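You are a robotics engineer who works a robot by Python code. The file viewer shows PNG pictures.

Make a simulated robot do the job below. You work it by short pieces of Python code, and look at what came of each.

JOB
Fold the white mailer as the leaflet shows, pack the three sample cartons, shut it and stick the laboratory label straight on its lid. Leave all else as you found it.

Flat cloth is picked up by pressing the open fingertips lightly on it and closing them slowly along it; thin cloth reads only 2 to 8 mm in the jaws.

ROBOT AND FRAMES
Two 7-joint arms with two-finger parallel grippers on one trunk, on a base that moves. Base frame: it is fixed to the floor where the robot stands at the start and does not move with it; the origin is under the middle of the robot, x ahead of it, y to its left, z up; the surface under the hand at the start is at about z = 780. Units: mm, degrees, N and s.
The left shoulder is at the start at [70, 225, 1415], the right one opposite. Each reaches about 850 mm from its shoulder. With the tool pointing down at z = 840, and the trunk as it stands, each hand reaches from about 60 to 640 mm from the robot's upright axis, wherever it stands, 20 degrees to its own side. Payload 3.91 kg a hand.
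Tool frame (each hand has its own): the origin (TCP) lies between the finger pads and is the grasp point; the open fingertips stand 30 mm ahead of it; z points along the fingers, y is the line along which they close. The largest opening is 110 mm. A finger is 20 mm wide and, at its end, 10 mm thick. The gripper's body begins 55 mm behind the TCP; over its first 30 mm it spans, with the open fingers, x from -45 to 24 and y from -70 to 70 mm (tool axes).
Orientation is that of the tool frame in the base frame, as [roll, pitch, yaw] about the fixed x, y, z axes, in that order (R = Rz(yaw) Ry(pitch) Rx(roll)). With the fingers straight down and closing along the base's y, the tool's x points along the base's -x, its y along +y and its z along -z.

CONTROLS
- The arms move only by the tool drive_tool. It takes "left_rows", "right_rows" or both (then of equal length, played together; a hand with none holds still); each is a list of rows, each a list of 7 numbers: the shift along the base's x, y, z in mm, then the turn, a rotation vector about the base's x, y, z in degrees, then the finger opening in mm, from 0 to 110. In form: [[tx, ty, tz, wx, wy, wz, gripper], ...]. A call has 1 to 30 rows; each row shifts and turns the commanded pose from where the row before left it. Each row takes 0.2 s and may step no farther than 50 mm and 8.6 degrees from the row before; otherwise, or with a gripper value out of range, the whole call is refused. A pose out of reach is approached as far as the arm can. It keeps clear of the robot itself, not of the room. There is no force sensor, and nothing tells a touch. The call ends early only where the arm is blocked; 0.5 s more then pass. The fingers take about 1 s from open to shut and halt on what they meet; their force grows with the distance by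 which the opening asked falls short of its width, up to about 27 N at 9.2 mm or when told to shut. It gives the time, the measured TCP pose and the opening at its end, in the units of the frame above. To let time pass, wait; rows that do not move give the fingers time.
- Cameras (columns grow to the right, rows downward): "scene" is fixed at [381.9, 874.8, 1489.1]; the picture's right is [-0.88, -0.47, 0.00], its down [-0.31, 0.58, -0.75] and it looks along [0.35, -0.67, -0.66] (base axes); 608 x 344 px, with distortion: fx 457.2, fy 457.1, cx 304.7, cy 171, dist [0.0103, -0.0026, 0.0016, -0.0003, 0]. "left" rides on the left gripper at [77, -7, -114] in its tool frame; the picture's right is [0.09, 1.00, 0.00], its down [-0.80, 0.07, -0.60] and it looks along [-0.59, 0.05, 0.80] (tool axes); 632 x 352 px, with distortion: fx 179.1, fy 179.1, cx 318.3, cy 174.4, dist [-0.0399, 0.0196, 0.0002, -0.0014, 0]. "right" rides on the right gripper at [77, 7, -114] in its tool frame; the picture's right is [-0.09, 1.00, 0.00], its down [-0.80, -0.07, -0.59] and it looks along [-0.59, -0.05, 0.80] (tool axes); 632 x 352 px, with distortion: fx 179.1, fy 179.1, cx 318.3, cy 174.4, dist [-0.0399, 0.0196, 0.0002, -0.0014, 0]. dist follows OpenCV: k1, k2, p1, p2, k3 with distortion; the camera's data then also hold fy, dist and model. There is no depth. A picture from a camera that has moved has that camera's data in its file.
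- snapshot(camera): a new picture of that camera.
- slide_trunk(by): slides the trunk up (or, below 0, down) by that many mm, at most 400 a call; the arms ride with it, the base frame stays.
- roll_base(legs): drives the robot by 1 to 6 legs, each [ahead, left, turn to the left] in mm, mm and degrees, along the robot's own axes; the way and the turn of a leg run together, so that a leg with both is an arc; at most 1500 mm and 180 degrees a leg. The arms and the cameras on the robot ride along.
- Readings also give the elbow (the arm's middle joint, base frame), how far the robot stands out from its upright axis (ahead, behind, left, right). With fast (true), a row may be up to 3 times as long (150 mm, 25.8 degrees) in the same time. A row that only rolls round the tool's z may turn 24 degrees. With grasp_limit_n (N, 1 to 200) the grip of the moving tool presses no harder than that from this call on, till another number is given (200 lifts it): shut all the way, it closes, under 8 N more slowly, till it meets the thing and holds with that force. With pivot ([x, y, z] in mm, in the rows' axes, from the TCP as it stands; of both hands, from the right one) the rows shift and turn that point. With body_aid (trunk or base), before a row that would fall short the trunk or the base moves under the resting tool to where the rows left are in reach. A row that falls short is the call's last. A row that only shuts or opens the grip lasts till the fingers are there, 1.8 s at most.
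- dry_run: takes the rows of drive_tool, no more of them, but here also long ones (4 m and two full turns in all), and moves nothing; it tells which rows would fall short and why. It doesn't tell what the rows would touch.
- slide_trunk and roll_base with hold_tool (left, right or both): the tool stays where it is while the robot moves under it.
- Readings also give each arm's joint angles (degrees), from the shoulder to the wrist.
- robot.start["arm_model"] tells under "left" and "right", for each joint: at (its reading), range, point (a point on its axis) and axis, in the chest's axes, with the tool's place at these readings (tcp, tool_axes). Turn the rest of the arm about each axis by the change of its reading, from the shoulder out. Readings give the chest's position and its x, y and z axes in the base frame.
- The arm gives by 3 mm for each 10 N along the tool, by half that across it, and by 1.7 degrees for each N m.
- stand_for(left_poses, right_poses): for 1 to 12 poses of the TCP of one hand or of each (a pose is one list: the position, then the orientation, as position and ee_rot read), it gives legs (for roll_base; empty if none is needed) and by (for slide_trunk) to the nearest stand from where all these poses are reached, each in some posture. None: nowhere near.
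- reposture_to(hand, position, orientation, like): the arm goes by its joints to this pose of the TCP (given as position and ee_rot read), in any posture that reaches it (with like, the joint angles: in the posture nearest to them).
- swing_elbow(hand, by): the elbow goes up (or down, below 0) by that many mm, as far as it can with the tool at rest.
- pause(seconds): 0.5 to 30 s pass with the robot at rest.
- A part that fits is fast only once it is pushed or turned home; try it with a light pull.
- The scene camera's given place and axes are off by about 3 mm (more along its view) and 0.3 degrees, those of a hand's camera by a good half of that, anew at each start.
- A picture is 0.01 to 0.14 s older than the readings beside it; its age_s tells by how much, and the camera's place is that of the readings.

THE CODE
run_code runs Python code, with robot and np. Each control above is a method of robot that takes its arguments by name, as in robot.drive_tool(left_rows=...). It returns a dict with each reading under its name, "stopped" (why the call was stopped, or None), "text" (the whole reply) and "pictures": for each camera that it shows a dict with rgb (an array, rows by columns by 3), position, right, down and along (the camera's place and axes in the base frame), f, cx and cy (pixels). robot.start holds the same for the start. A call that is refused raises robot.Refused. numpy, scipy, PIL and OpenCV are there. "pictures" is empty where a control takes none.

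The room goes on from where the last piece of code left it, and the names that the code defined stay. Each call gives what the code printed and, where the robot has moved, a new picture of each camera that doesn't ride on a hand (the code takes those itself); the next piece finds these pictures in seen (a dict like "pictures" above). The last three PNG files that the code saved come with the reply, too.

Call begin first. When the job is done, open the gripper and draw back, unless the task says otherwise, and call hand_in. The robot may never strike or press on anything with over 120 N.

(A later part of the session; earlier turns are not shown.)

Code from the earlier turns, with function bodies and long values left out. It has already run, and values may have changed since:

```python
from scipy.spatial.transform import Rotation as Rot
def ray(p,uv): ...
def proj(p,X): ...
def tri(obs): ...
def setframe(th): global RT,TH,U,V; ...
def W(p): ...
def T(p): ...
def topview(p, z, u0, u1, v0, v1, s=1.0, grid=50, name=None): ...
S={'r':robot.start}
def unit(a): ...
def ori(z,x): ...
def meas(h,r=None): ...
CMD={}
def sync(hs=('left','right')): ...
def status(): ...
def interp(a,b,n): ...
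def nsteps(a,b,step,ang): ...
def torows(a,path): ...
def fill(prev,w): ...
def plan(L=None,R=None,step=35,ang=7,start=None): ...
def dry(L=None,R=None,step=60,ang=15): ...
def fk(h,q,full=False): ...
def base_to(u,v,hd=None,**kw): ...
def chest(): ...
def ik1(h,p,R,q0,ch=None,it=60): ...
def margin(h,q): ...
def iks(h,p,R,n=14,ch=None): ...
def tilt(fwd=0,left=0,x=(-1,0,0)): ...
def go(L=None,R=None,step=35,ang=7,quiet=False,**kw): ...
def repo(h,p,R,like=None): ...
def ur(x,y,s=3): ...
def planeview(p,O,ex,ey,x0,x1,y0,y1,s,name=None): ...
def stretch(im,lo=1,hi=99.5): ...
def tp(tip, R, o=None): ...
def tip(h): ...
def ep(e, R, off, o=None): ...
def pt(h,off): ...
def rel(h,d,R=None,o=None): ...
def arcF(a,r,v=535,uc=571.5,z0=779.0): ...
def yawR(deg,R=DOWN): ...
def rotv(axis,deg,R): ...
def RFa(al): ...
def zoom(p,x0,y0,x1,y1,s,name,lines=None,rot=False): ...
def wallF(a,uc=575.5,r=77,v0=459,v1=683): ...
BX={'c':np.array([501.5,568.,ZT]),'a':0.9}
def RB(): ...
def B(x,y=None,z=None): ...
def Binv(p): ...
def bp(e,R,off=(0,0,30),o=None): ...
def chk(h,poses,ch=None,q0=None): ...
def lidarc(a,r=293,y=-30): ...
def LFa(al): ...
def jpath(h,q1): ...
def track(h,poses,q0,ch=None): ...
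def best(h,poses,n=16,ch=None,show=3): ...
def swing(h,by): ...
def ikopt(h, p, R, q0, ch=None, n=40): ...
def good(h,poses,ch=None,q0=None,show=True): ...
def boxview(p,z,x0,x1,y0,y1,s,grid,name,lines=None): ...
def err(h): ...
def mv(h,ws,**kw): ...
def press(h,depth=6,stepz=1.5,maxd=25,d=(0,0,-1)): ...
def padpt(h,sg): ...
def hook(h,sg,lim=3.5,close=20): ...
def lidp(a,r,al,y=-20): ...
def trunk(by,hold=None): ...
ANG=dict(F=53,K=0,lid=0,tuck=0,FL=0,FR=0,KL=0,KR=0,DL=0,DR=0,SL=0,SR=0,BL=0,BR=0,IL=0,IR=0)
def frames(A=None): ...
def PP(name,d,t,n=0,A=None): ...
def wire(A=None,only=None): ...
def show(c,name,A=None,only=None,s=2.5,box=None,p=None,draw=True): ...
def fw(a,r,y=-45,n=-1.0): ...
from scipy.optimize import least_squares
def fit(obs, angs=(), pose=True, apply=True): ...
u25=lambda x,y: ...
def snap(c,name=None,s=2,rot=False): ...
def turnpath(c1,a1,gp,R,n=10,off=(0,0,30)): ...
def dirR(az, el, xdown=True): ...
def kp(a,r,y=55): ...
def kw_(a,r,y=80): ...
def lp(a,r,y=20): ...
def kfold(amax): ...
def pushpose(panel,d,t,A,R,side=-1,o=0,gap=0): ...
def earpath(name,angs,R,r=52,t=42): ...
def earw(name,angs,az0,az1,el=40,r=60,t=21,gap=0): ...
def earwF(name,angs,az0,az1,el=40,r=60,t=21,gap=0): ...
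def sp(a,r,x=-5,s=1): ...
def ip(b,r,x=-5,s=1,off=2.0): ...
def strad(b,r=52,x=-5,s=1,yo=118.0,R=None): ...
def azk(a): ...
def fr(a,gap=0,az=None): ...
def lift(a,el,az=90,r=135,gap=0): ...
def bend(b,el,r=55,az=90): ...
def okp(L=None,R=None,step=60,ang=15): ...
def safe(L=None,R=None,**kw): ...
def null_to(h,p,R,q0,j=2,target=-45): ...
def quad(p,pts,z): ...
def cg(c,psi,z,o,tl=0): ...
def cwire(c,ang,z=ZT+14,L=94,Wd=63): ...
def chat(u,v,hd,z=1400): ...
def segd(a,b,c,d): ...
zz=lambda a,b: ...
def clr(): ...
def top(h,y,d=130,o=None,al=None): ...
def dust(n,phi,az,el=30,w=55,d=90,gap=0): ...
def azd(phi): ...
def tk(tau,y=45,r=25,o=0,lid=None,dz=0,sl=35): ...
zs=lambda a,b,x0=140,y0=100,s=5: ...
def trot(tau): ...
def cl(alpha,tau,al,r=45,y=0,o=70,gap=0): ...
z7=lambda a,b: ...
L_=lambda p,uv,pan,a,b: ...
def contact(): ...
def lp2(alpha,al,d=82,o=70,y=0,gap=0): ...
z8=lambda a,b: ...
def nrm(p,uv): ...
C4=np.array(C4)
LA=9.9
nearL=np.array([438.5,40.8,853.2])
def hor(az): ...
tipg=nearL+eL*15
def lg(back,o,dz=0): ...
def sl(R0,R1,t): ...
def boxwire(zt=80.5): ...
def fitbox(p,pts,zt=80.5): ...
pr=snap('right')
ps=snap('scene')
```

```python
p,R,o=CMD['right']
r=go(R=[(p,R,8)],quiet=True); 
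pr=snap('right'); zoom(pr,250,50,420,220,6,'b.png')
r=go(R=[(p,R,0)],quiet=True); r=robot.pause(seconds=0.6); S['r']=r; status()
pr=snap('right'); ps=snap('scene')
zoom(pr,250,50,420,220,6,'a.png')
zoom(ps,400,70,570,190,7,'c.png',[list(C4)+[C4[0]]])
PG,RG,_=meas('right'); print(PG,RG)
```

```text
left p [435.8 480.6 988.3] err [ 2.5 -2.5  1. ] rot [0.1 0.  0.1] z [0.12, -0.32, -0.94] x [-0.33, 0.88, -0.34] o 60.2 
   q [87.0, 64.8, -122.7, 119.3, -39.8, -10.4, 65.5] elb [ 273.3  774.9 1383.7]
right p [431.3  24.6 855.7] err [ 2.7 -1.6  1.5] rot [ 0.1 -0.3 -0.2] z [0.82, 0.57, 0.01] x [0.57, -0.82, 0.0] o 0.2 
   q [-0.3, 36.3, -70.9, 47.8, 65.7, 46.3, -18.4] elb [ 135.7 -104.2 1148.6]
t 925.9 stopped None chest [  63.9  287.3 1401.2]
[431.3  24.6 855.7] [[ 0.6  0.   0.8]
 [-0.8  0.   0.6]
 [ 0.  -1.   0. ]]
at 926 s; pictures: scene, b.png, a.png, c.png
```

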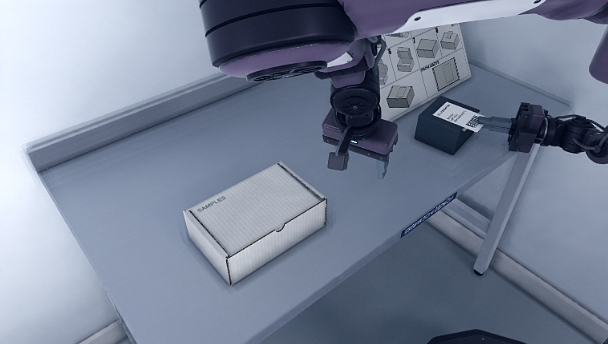

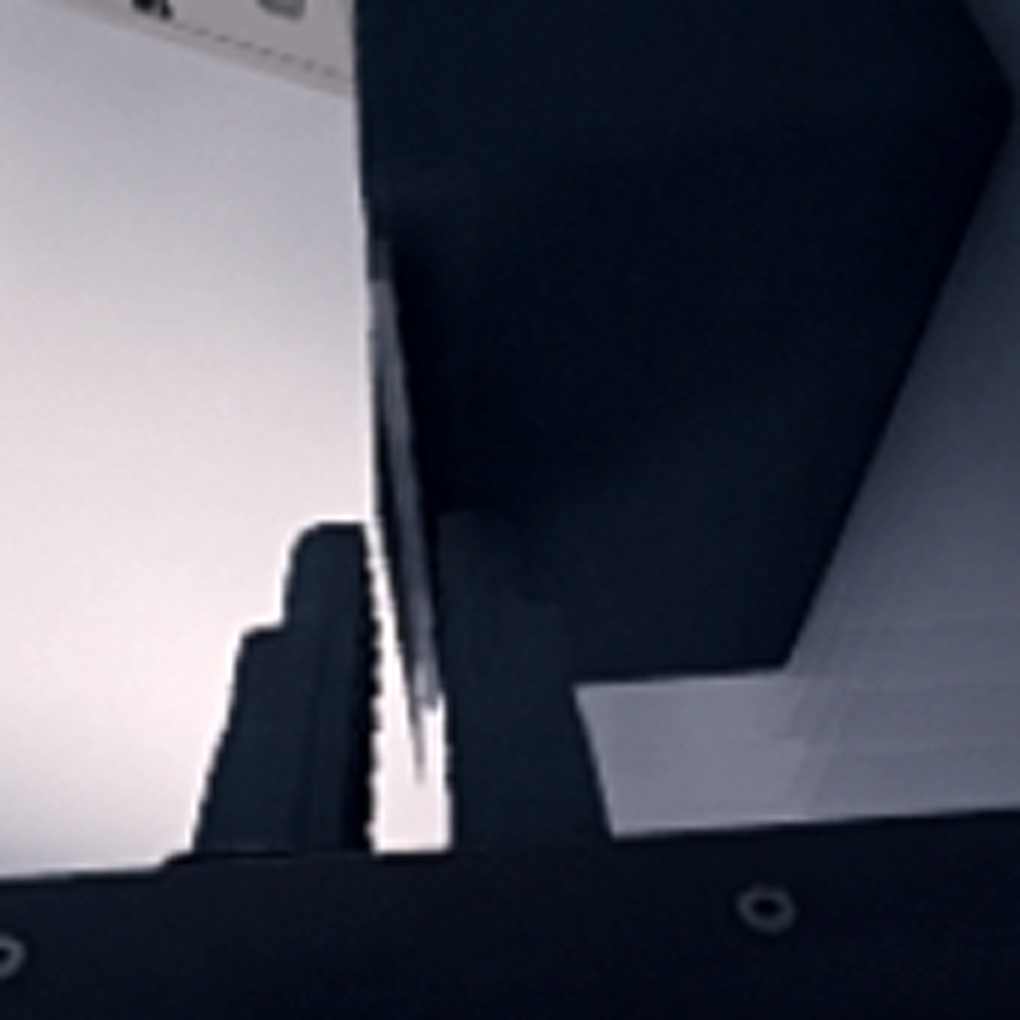

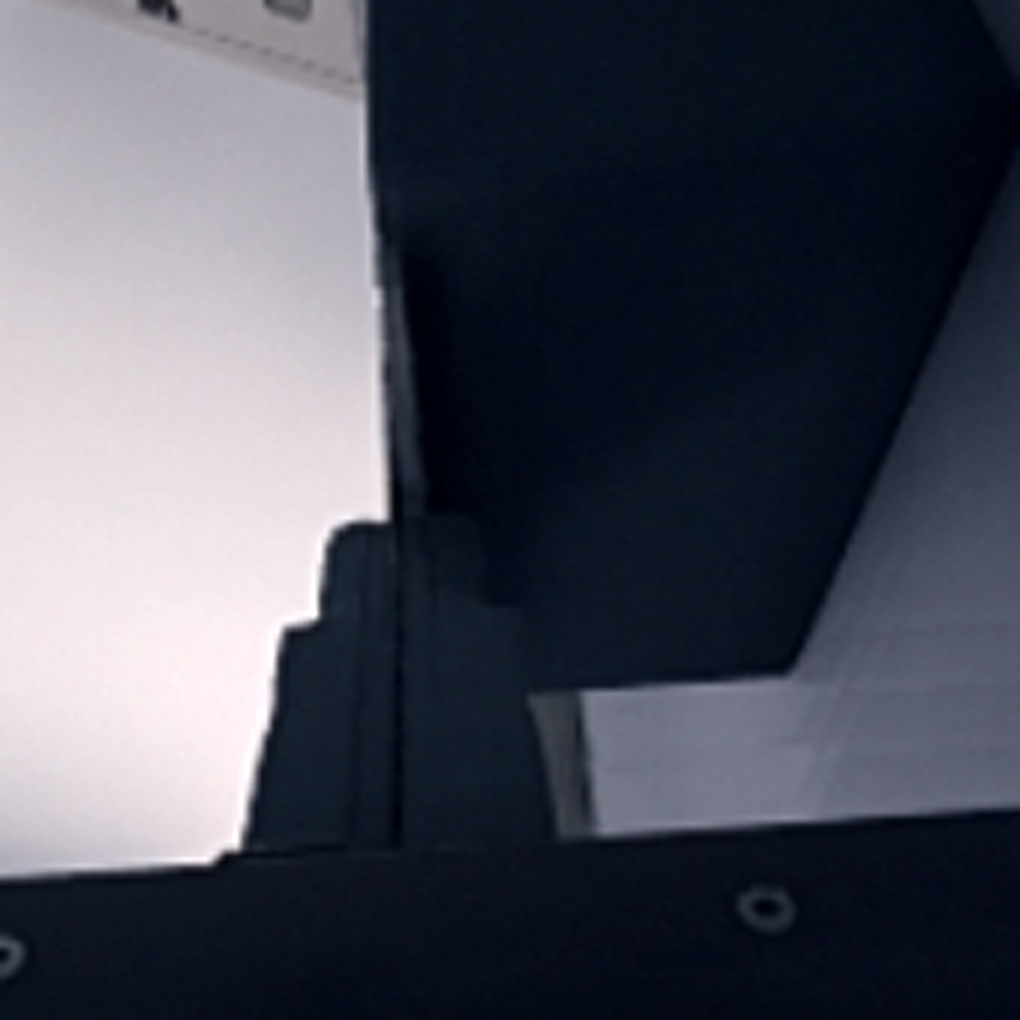

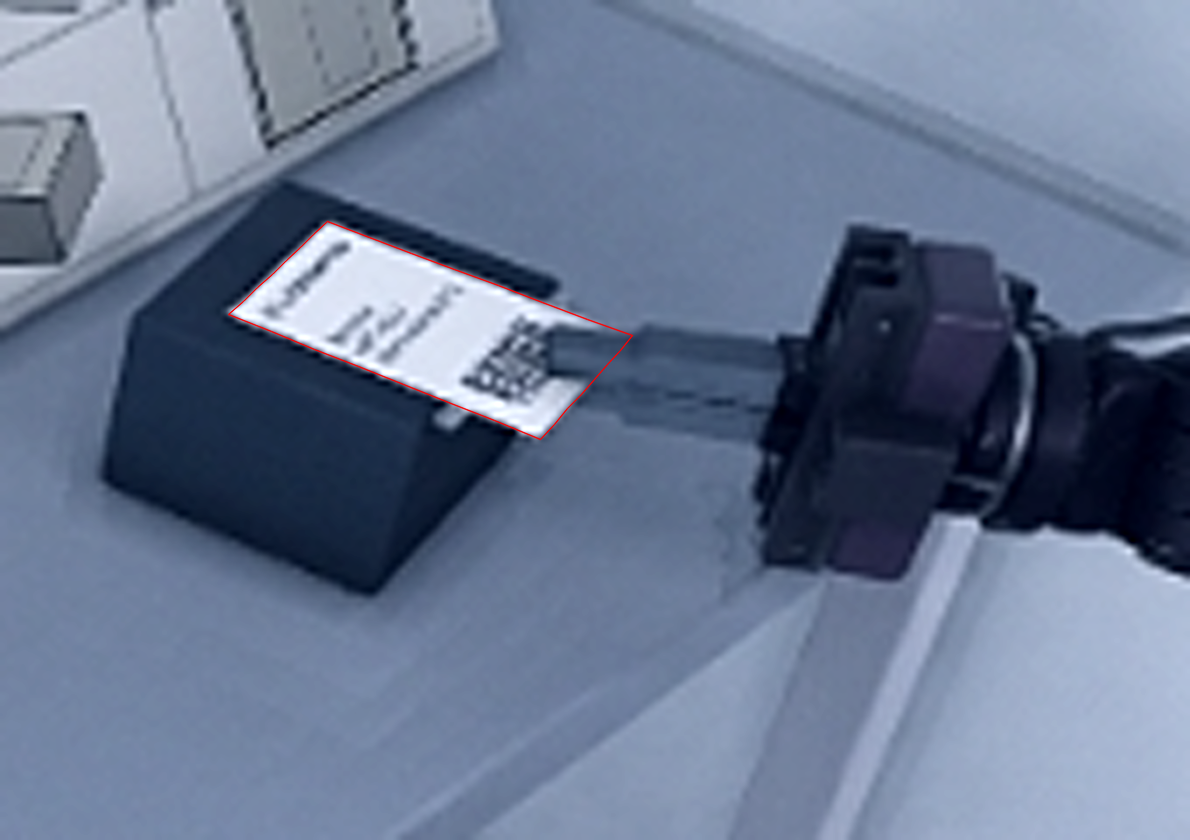

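```python
C4t=(np.array(C4)-PG)@RG   # label corners in tool frame at grasp
print(C4t)
p,R,o=CMD['right']
r=safe(R=[(p+[0,0,8],R,0)],step=2)
pr=snap('right'); ps=snap('scene')
zoom(pr,200,0,420,220,4.5,'a.png')
zoom(ps,400,70,570,190,7,'c.png',[list(C4)+[C4[0]]])
```

```text
[[  3.7   2.6 135.8]
 [ 74.3   2.7 103.3]
 [ 26.1   2.7  -1.3]
 [-44.6   3.   31.6]]
left p [436.3 480.5 988.4] err [ 2.9 -2.6  1.1] rot [0.1 0.  0.1] z [0.12, -0.32, -0.94] x [-0.33, 0.88, -0.34] o 60.2 
   q [87.1, 64.8, -122.8, 119.4, -39.8, -10.5, 65.5] elb [ 273.2  776.3 1382.5]
right p [429.6  23.2 862.1] err [ 0.9 -3.  -0.1] rot [-0.  -0.1 -0.3] z [0.82, 0.57, 0.0] x [0.57, -0.82, 0.0] o 0.2 
   q [-0.2, 39.1, -72.8, 52.2, 65.5, 43.8, -19.6] elb [ 138.1 -115.7 1159.5]
t 927.0 stopped None chest [  64.5  287.  1400.9]
at 927 s; pictures: scene, a.png, c.png
```

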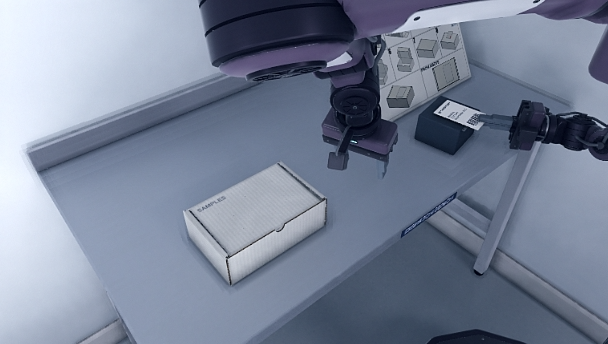

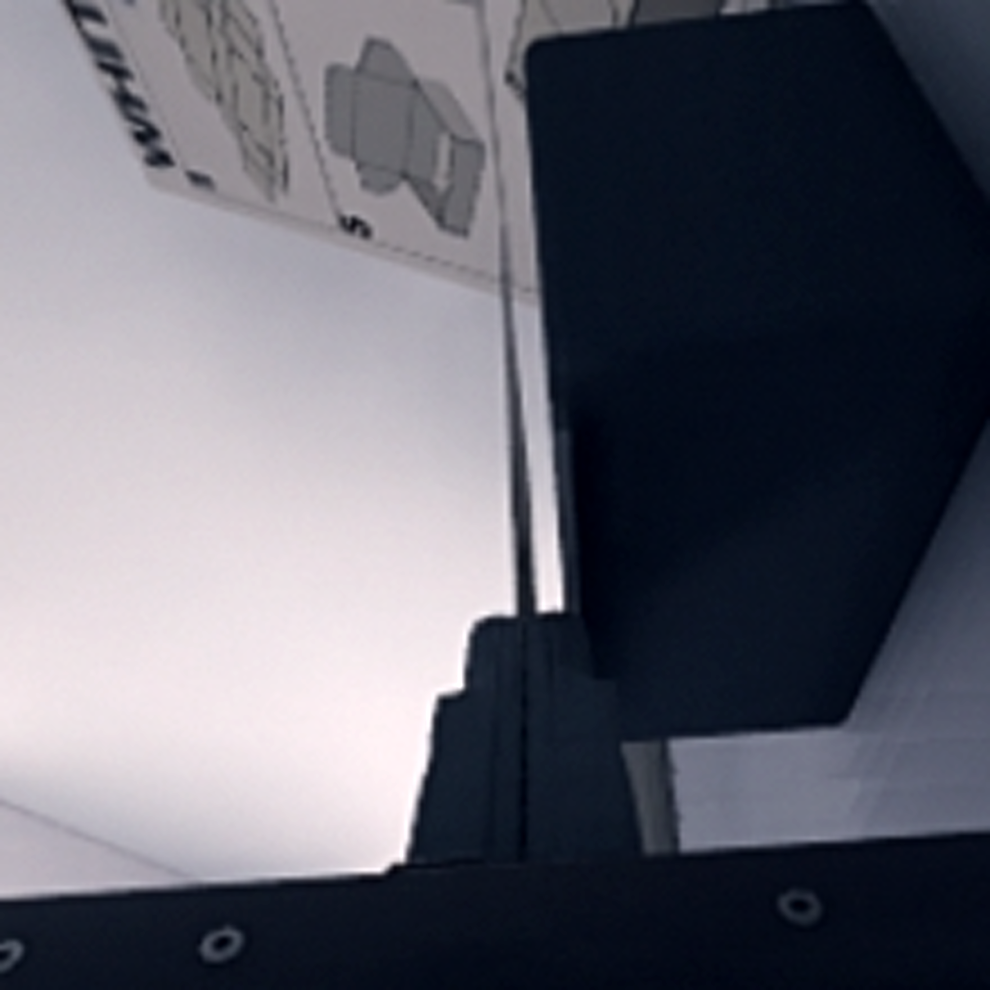

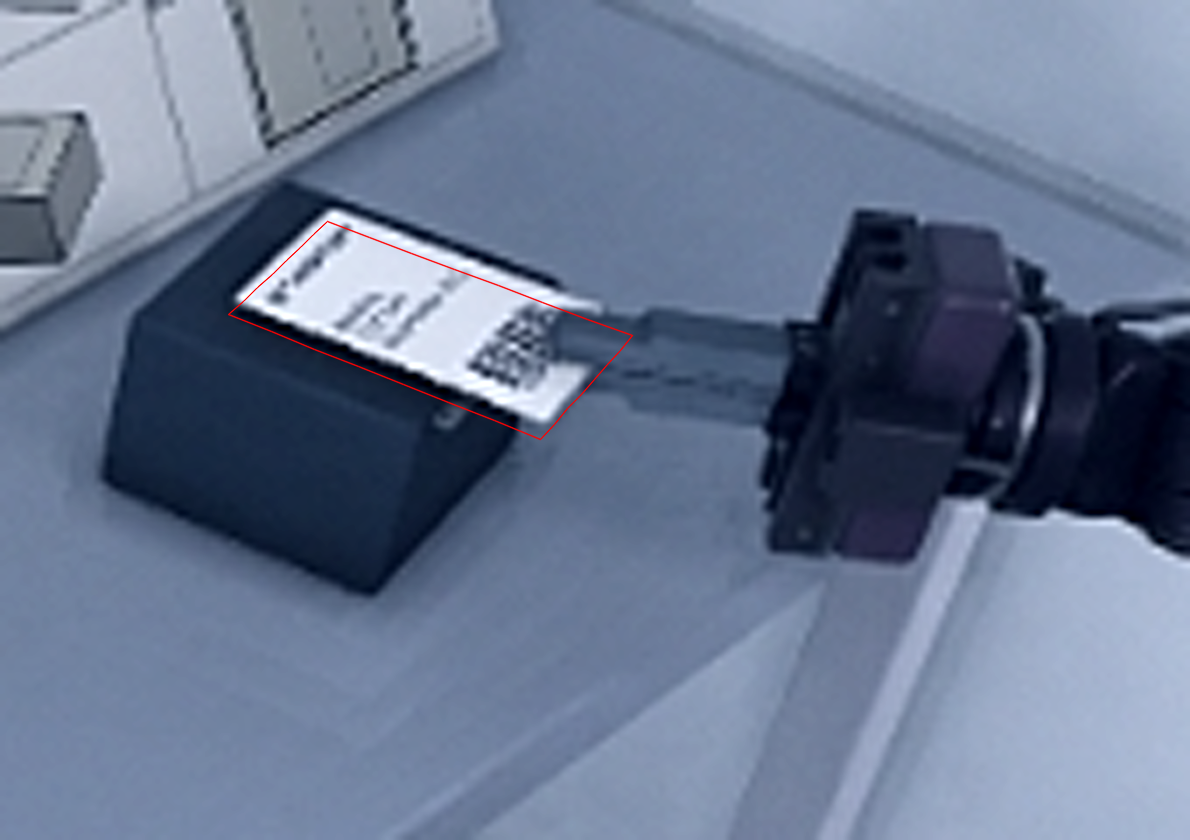

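```python
p,R,o=CMD['right']
r=safe(R=[(p+[-5,0,30],R,0),(p+[-25,30,75],R,0)],step=15)
ps=snap('scene'); pr=snap('right')
def labw(h='right'):
    p,R,o=meas(h); X=p+C4t@R.T; return X
C4t[:,1]=0
X=labw(); print(X)
uv=proj(ps,X@RT.T); print(uv)
x0,y0=int(uv[:,0].min())-15,int(uv[:,1].min())-15
zoom(ps,x0,y0,x0+110,y0+80,11,'c.png',[list(X)+[X[0]]]); print(x0,y0)
zoom(pr,200,0,420,220,4.5,'a.png',[list(X)+[X[0]]])
```

```text
left p [436.2 480.3 988.4] err [ 2.9 -2.8  1.1] rot [0.1 0.  0.1] z [0.12, -0.32, -0.94] x [-0.33, 0.88, -0.34] o 60.2 
   q [87.0, 64.8, -122.7, 119.4, -39.8, -10.5, 65.5] elb [ 273.2  776.3 1382.5]
right p [405.8  53.7 938.5] err [ 2.1 -2.5  1.3] rot [-0.  -0.1 -0.3] z [0.82, 0.57, 0.0] x [0.57, -0.82, 0.0] o 0.2 
   q [0.0, 56.2, -81.3, 84.0, 63.5, 31.1, -33.1] elb [ 137.2 -176.1 1217.2]
t 929.0 stopped None chest [  64.4  286.8 1400.9]
[[519.7 127.8 938.7]
 [533.1  51.2 938.8]
 [419.6  31.5 938.5]
 [406.5 108.3 938.5]]
[[440.3  92.8]
 [455.3  79.3]
 [503.   95.7]
 [489.2 110.7]]
425 64
at 929 s; pictures: scene, c.png, a.png
```

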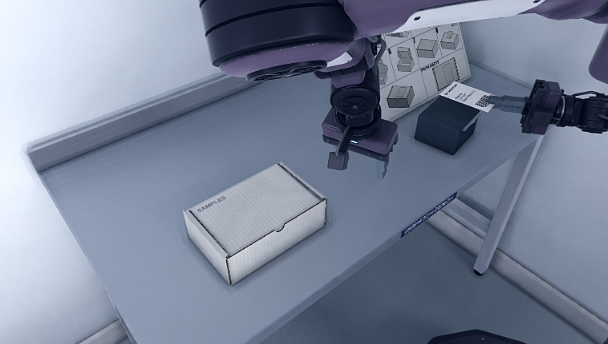

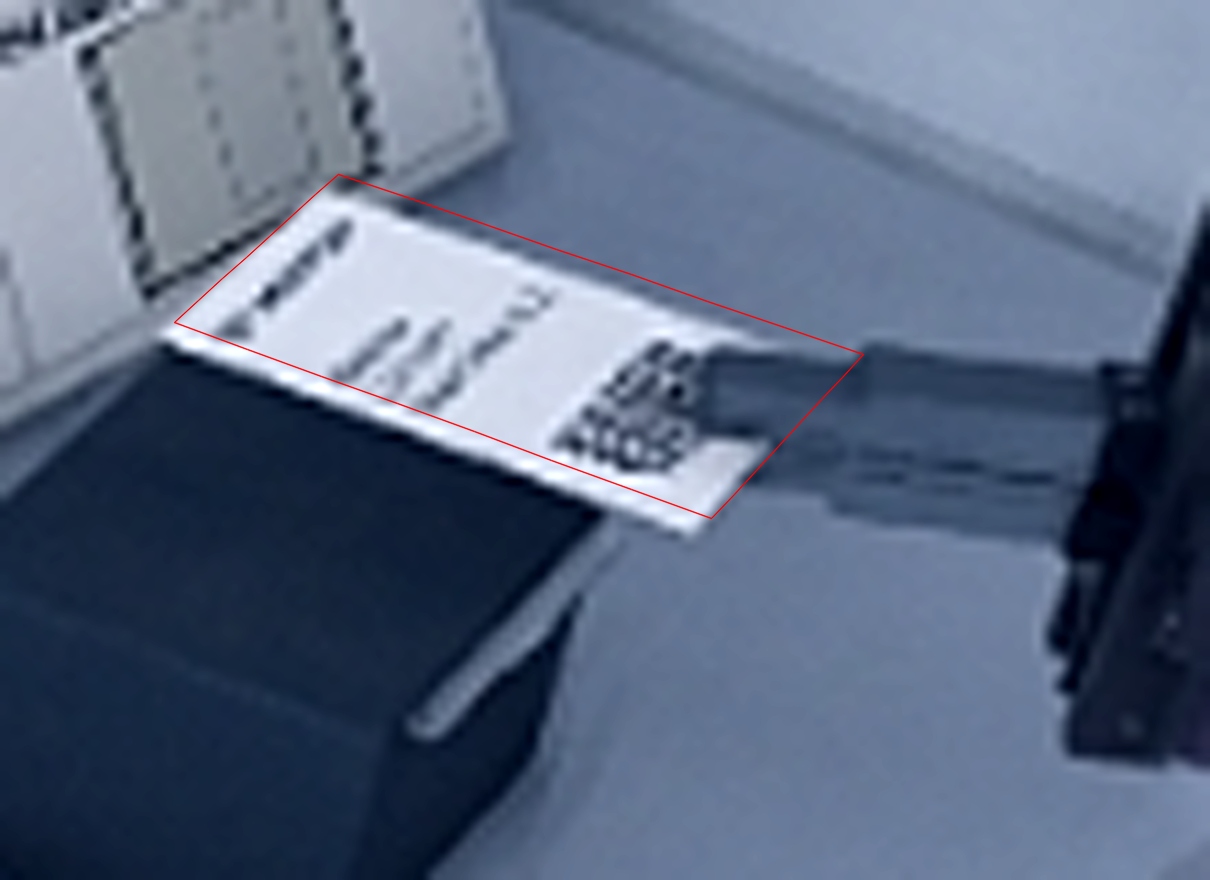

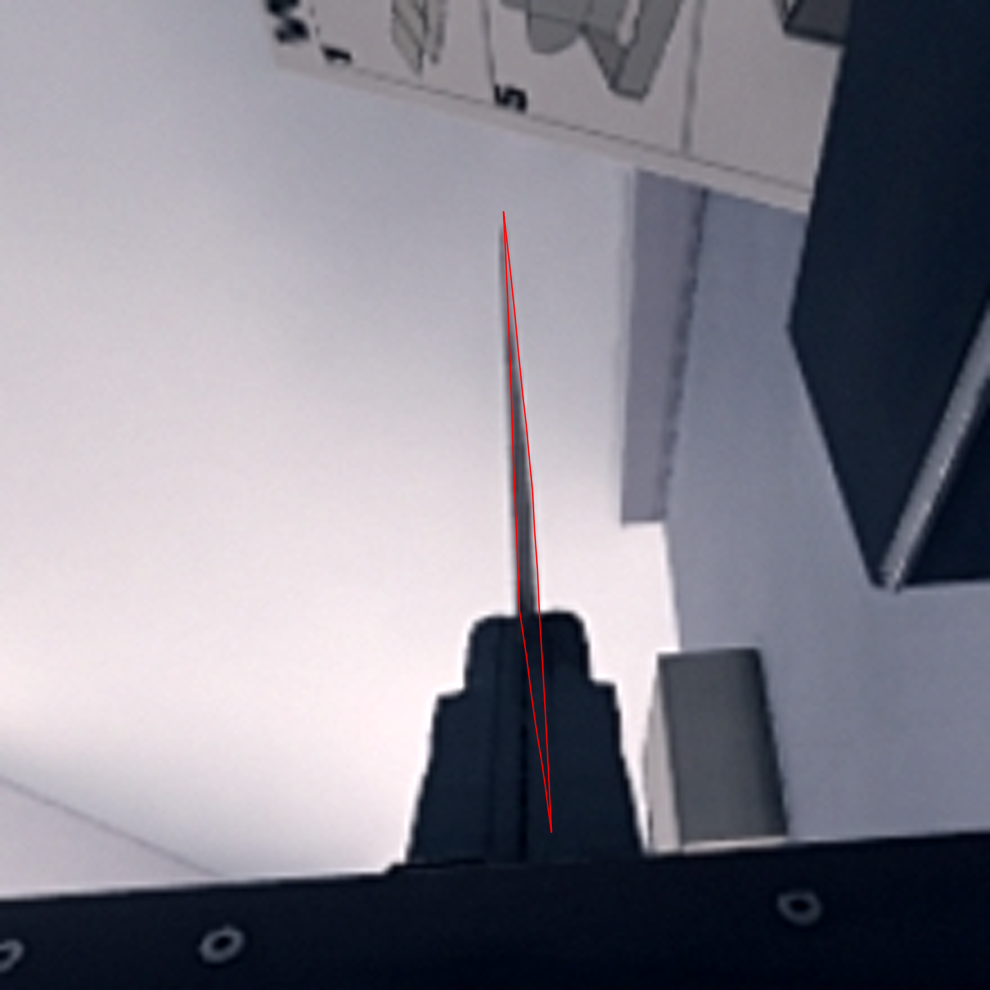

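```python
p,R,o=meas('right')
def tool_pt(pic,uv,x=10):
    d=(RT.T@ray(pic,uv)[0])@R; c=(T(pic['position'])-p)@R
    return c+d*((x-c[0])/d[0])
for q in [(523,614),(583,618),(590,680),(614,686),(638,850),(470,625),(465,690),(437,697),(409,860)]:
    print(q,tool_pt(pr,zs(*q,200,0,4.5)))
```

```text
(523, 614) [10.  -1.3 32.8]
(583, 618) [10.  10.2 28.8]
(590, 680) [10.  10.1  4.6]
(614, 686) [10.  13.9  2. ]
(638, 850) [ 10.   13.5 -38.6]
(470, 625) [ 10.  -11.5  29.8]
(465, 690) [ 10.  -10.8   4.5]
(437, 697) [ 10.  -15.3   2.9]
(409, 860) [ 10.  -15.  -37.5]
at 929 s; pictures: none, as the robot has not moved
```

```python
LT={'far':(C4t[0]+C4t[1])/2,'near':(C4t[2]+C4t[3])/2}
LT['ang']=np.degrees(np.arctan2(*(LT['far']-LT['near'])[[0,2]])); print(LT)
lidz=lambda x: 79.5-(74-x)/144*3.0
def lay(th,h,o=0,dx=0,dy=0,da=0,back=0):
    R=Rot.from_euler('z',da,degrees=True).as_matrix()@Rot.from_euler('y',th,degrees=True).as_matrix()@hor(LT['ang'])
    e=np.array([57.5+dx,-20+dy,lidz(58)+h])-back*np.array([np.cos(np.radians(th)),0,-np.sin(np.radians(th))])
    return bp(e,R,LT['far'],o)
def clear(w):
    p,R,o=w; out=[]
    for z,t in ((30,10.7),(3,14.5),(-10,14.5),(-20,14.5)):
        for x in (-10,10):
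            q=Binv(p+R@np.array([x,t+o/2,z])); out.append((round(q[0]),round(q[2]-(lidz(q[0]) if q[0]>-70 else 80),1)))
    return out
for th in (7,8,9,10): print(th,clear(lay(th,0,0)),'\n  ',clear(lay(th,0,4)))
for ub,vb in ((100,480),(100,540),(100,600),(160,540),(160,600)):
    ch=chat(ub,vb,0); print(ub,vb)
    good('right',[lay(9,60),lay(9,0),lay(9,0,back=50)],ch,S['r']['right_joint angles'])
    good('left',[bp((45,-20,80),dirR(-70,70)),bp((45,-20,80),dirR(0,80)),bp((45,-20,80),dirR(-90,70))],ch,S['r']['left_joint angles'])
```

```text
{'far': array([ 39. ,   0. , 119.6]), 'near': array([-9.2,  0. , 15.2]), 'ang': np.float64(24.806246506225126)}
7 [(-45, np.float64(3.9)), (-37, np.float64(2.7)), (-70, np.float64(3.7)), (-61, np.float64(2.5)), (-81, np.float64(1.6)), (-73, np.float64(0.6)), (-90, np.float64(2.7)), (-82, np.float64(1.7))] 
   [(-45, np.float64(2.0)), (-37, np.float64(0.8)), (-70, np.float64(1.7)), (-62, np.float64(0.5)), (-82, np.float64(-0.4)), (-73, np.float64(-1.4)), (-91, np.float64(0.7)), (-82, np.float64(-0.3))]
8 [(-45, np.float64(5.7)), (-37, np.float64(4.4)), (-70, np.float64(5.9)), (-61, np.float64(4.6)), (-81, np.float64(4.0)), (-73, np.float64(2.9)), (-90, np.float64(5.3)), (-82, np.float64(4.1))] 
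   [(-45, np.float64(3.8)), (-37, np.float64(2.4)), (-70, np.float64(3.9)), (-62, np.float64(2.6)), (-82, np.float64(2.1)), (-73, np.float64(0.9)), (-91, np.float64(3.3)), (-82, np.float64(2.2))]
9 [(-45, np.float64(7.5)), (-37, np.float64(6.0)), (-70, np.float64(8.1)), (-61, np.float64(6.6)), (-81, np.float64(6.5)), (-73, np.float64(5.2)), (-90, np.float64(7.9)), (-82, np.float64(6.6))] 
   [(-45, np.float64(5.5)), (-37, np.float64(4.1)), (-70, np.float64(6.1)), (-62, np.float64(4.7)), (-82, np.float64(4.5)), (-73, np.float64(3.2)), (-91, np.float64(5.9)), (-82, np.float64(4.6))]
10 [(-45, np.float64(9.3)), (-36, np.float64(7.7)), (-70, np.float64(10.3)), (-61, np.float64(8.7)), (-81, np.float64(8.9)), (-73, np.float64(7.4)), (-90, np.float64(10.5)), (-82, np.float64(9.0))] 
   [(-45, np.float64(7.3)), (-37, np.float64(5.7)), (-70, np.float64(8.4)), (-62, np.float64(6.7)), (-81, np.float64(6.9)), (-73, np.float64(5.5)), (-90, np.float64(8.5)), (-82, np.float64(7.0))]
100 480
right 30 [ -2.   7. -66.  77.  42.   6. -72.]
right 23 [ -1.   0. -64.  60.  42.  16. -66.]
right 25 [ -8.   2. -64.  67.  42.  18. -72.]
left 40 [ 63.  33. -98.  72. -44.  -3.  53.]
left 27 [ 62.  24. -96.  71. -57. -25. 130.]
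left 37 [  67.   28. -104.   64.  -47.    9.   35.]
100 540
right 39 [ -6.  16. -61.  86.  38.   7. -72.]
right 33 [ -4.  10. -61.  69.  38.  16. -66.]
right 35 [-12.  12. -60.  76.  39.  18. -71.]
left 39 [ 63.  25. -98.  69. -45.  -5.  58.]
left 24 [ 61.  15. -93.  64. -60. -27. 132.]
left 36 [  66.   20. -104.   61.  -48.    7.   40.]
100 600
right 47 [-10.  24. -56.  91.  34.   9. -68.]
right 41 [ -7.  18. -56.  76.  34.  18. -65.]
right 43 [-15.  20. -56.  82.  36.  20. -69.]
left 38 [ 62.  16. -98.  63. -46.  -8.  60.]
left 22 [ 51.   5. -74.  54. -62. -43. 119.]
left 34 [  66.   11. -103.   55.  -48.    6.   43.]
160 540
right 40 [-15.  17. -62.  90.  40.  12. -76.]
right 34 [-12.  11. -60.  74.  40.  20. -71.]
right 35 [-19.  12. -60.  78.  41.  23. -74.]
left 40 [ 58.  32. -97.  83. -44. -14.  60.]
left 23 [ 57.  21. -93.  79. -61. -35. 139.]
left 38 [  64.   29. -102.   77.  -46.   -3.   43.]
160 600
right 45 [-17.  26. -58.  95.  39.  13. -72.]
right 43 [-15.  20. -56.  80.  37.  21. -68.]
right 44 [-22.  21. -57.  84.  40.  24. -71.]
left 39 [ 59.  23. -97.  79. -45. -16.  64.]
left 20 [ 53.  11. -87.  70. -64. -40. 138.]
left 36 [  63.   20. -101.   73.  -48.   -5.   47.]
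at 929 s; pictures: none, as the robot has not moved
```

```python
base_to(115,580); CMD['right'][2]=0; CMD['left'][2]=60
status()
ps=snap('scene','s.png'); pl=show('left','l.png',draw=False)
```

```text
base [120.2 578.5] -21.2 None
left p [494.4 771.3 988.6] err [0. 0. 0.] rot [0. 0. 0.] z [0.12, -0.31, -0.94] x [-0.32, 0.88, -0.34] o 60.2 
   q [87.0, 64.8, -122.8, 119.4, -39.8, -10.4, 65.5] elb [ 333.  1065.8 1385. ]
right p [464.3 345.3 938.2] err [0. 0. 0.] rot [0. 0. 0.] z [0.82, 0.57, 0.0] x [0.57, -0.82, 0.0] o 0.2 
   q [0.0, 56.2, -81.3, 83.9, 63.5, 31.2, -33.0] elb [ 193.5  115.1 1215.4]
t 931.6 stopped None chest [ 122.9  579.2 1401.5]
at 932 s; pictures: scene, s.png, l.png
```

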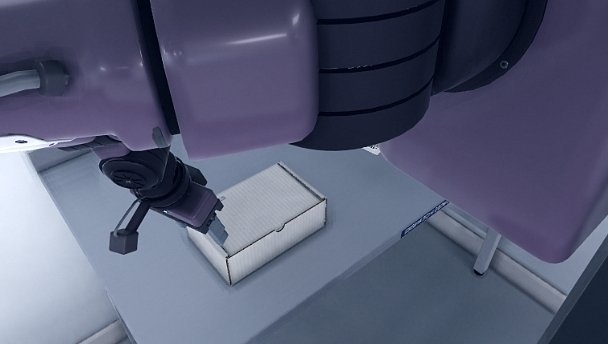

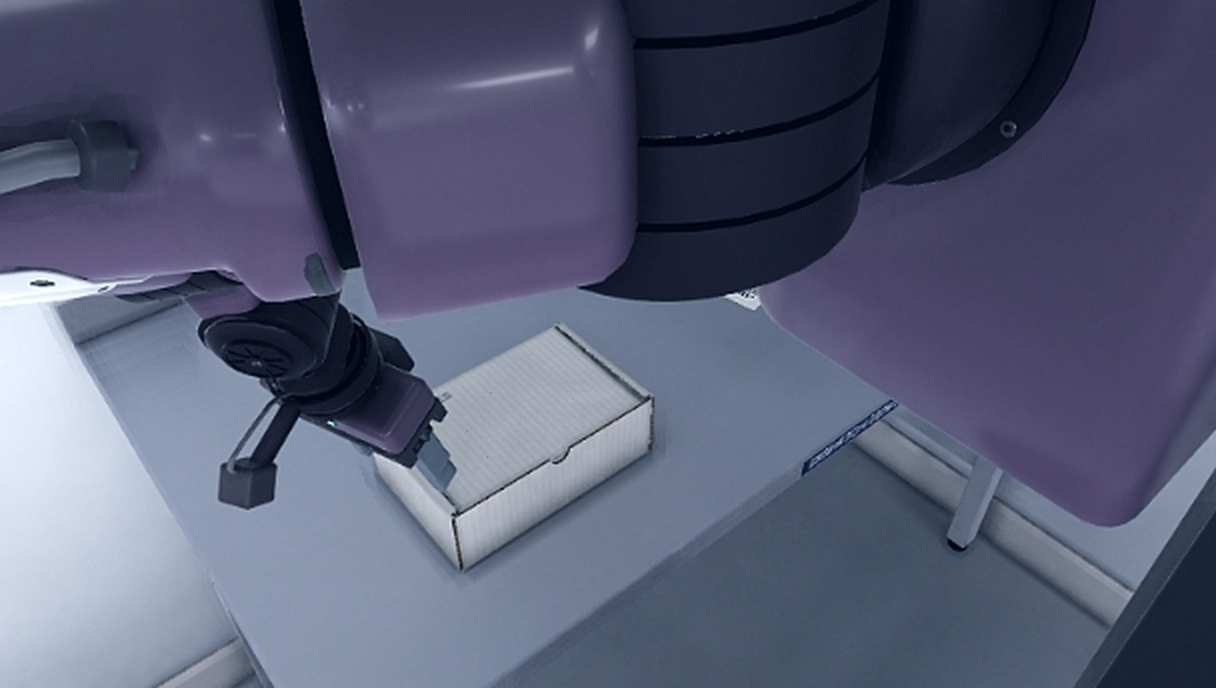

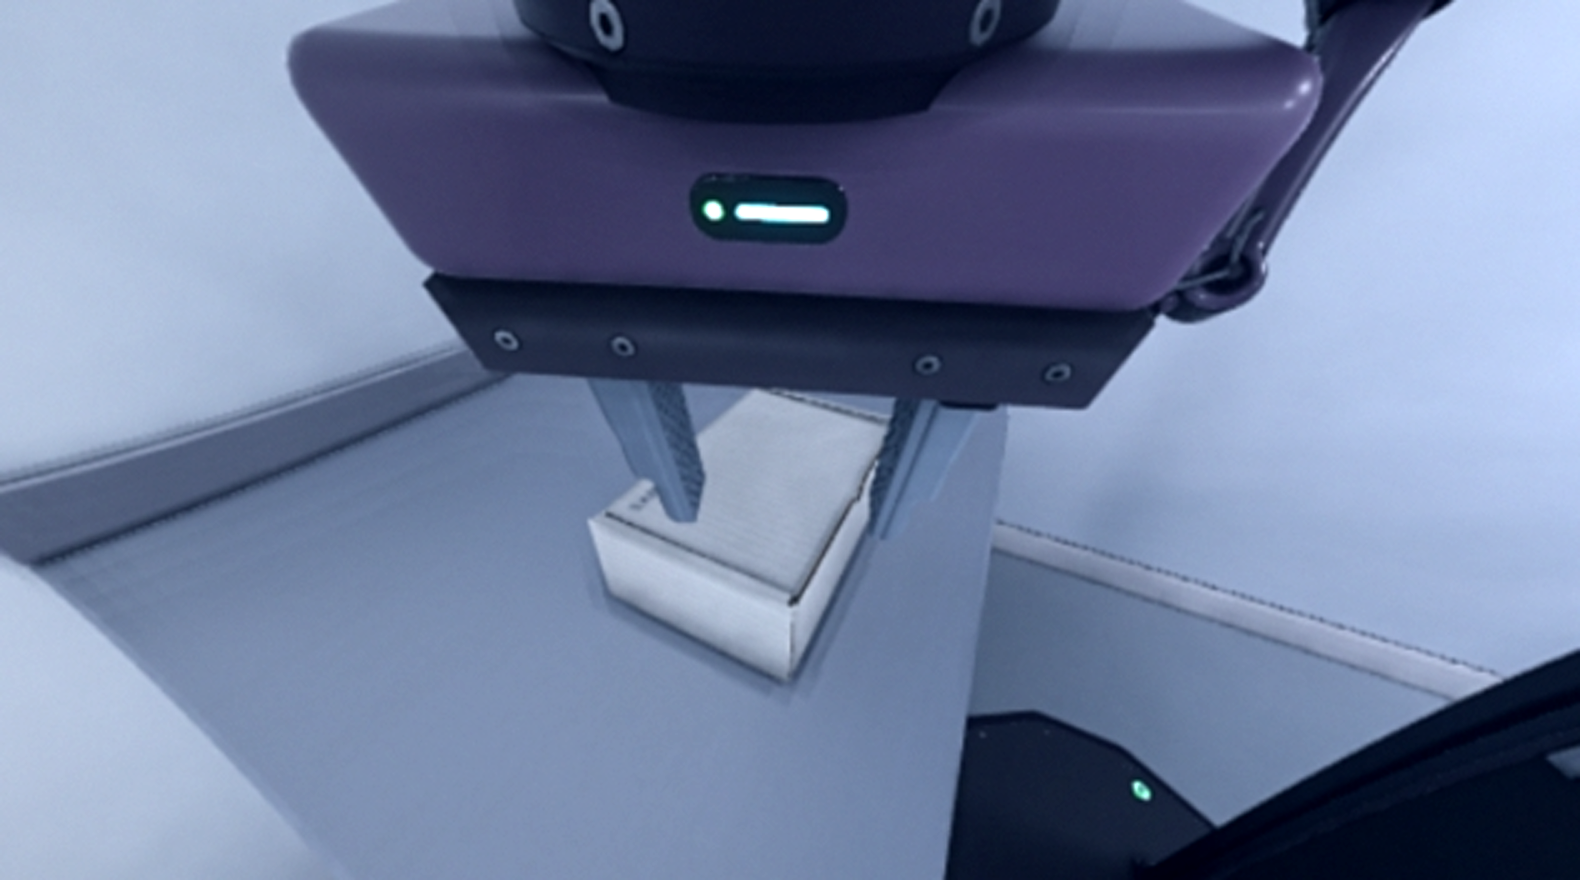

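```python
p,R,o=CMD['right']
w=lay(9,45)
print(w[0])
r=safe(R=[lay(9,65,dy=-100),w],step=25)
ps=snap('scene'); X=labw()
def tgt(): return [B((x,y,lidz(x))) for x,y in ((57.5,18.7),(57.5,-58.7),(-57.5,-58.7),(-57.5,18.7),(57.5,18.7))]
zoom(ps,190,130,360,280,7.5,'a.png',boxwire()+[list(X)+[X[0]]])
pl=snap('left'); zoom(pl,200,60,440,240,5,'l.png',boxwire()+[list(X)+[X[0]]],rot=True)
```

```text
[509.7 580.3 924.2]
left p [494.  771.3 988.7] err [-0.4 -0.   0.1] rot [-0.  -0.  -0.1] z [0.12, -0.32, -0.94] x [-0.32, 0.89, -0.34] o 60.2 
   q [87.0, 64.8, -122.8, 119.4, -39.7, -10.5, 65.4] elb [ 333.  1065.8 1385. ]
right p [509.8 578.3 923.3] err [ 0.1 -2.  -0.9] rot [ 0.1 -0.1 -0. ] z [0.9, 0.4, -0.14] x [0.4, -0.92, -0.07] o 0.2 
   q [4.4, 25.4, -81.6, 84.3, 54.5, 2.8, -56.6] elb [ 212.3  241.2 1122.8]
t 934.9 stopped None chest [ 122.7  579.5 1401.8]
at 935 s; pictures: scene, a.png, l.png
```

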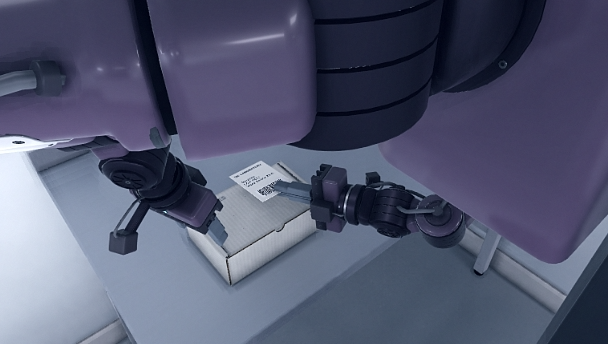

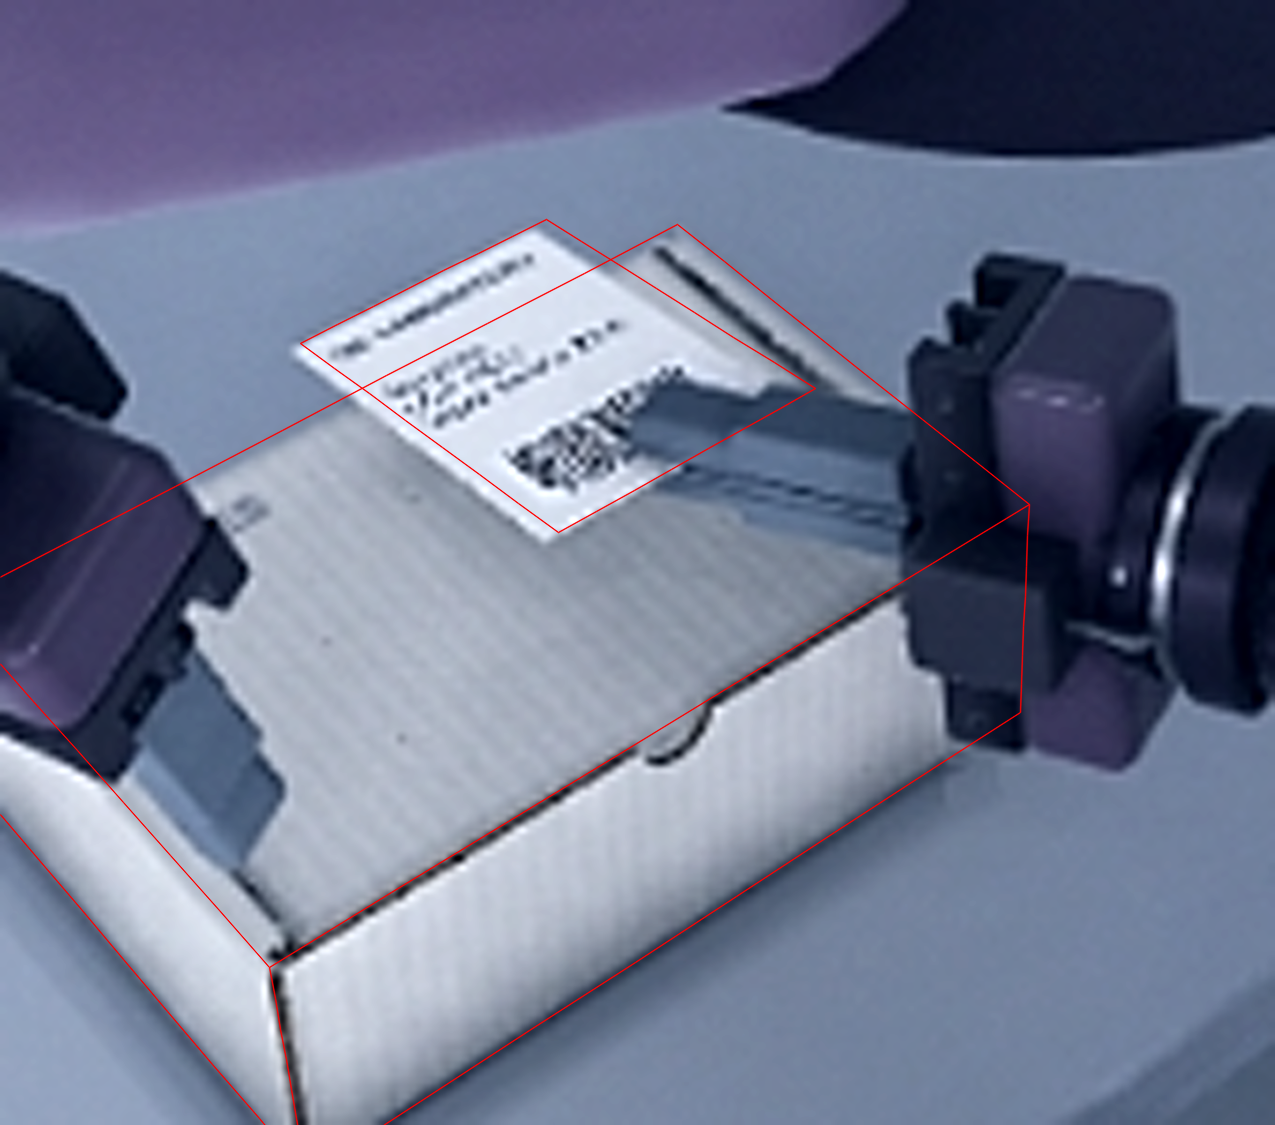

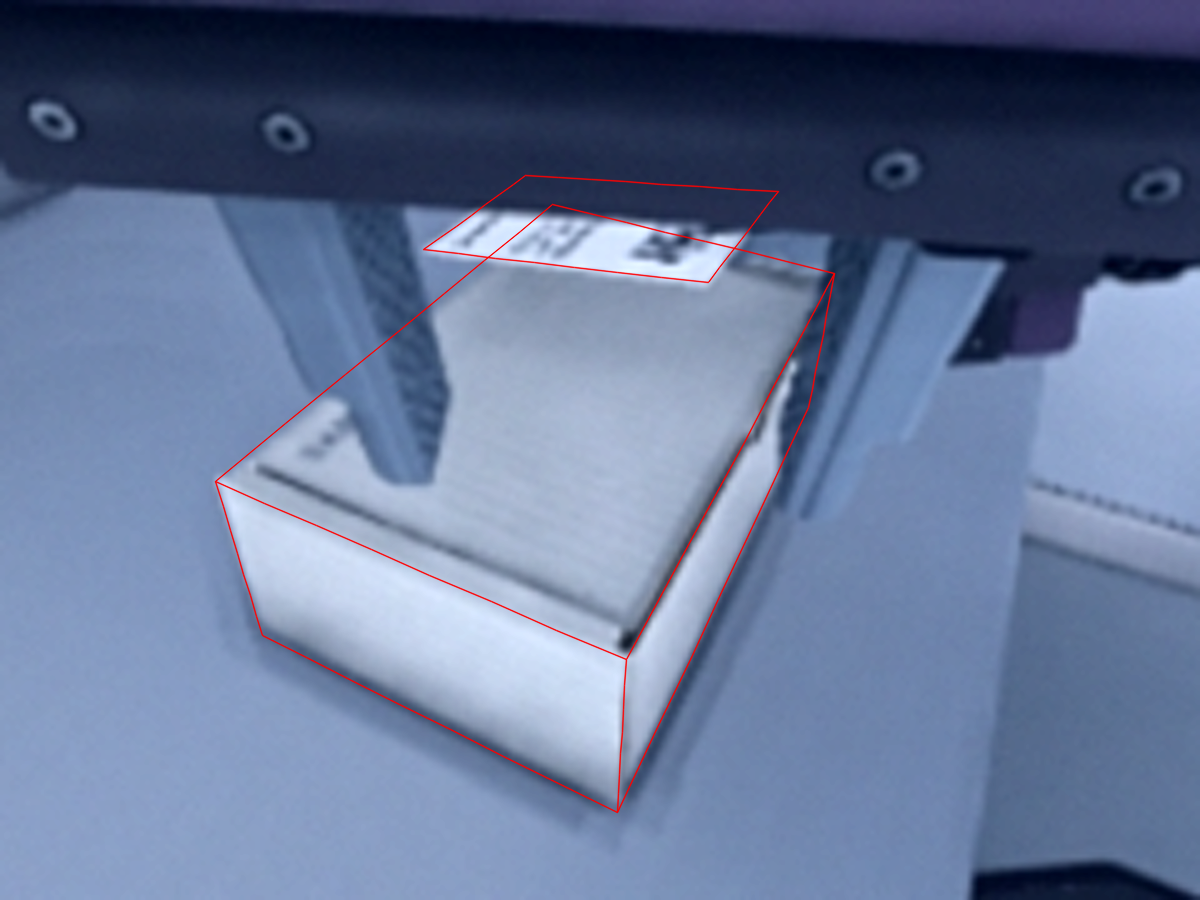

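```python
r=safe(R=[lay(9,12)],step=12,quiet=True)
ps=snap('scene'); X=labw()
zoom(ps,190,130,360,280,7.5,'a.png',boxwire()+[list(X)+[X[0]]])
r=safe(L=[bp((-20,60,185),dirR(-85,82),o=100),bp((15,-45,175),dirR(-90,90),o=110)],step=25)
X=labw()
pl=snap('left'); zoom(pl,190,0,450,190,5,'l.png',boxwire()+[list(X)+[X[0]]],rot=True)
zoom(pl,190,0,450,190,5,'l2.png',rot=True)
```

```text
left p [590.9 568.1 985.7] err [ 0.5 -0.6  0.2] rot [-0.1  0.5 -0. ] z [-0.01, -0.0, -1.0] x [0.02, 1.0, -0.0] o 110.0 
   q [87.2, 4.4, -116.2, 77.4, -63.4, 3.0, 73.6] elb [ 491.7  806.1 1380.9]
right p [508.9 577.6 890.8] err [-0.8 -2.7 -0.4] rot [ 0.6 -0.2 -0.1] z [0.9, 0.4, -0.14] x [0.4, -0.91, -0.07] o 0.2 
   q [4.4, 21.5, -81.8, 75.0, 55.3, 6.4, -52.4] elb [ 216.   259.7 1116.7]
t 938.3 stopped None chest [ 125.5  576.7 1401.4]
at 938 s; pictures: scene, a.png, l.png, l2.png
```

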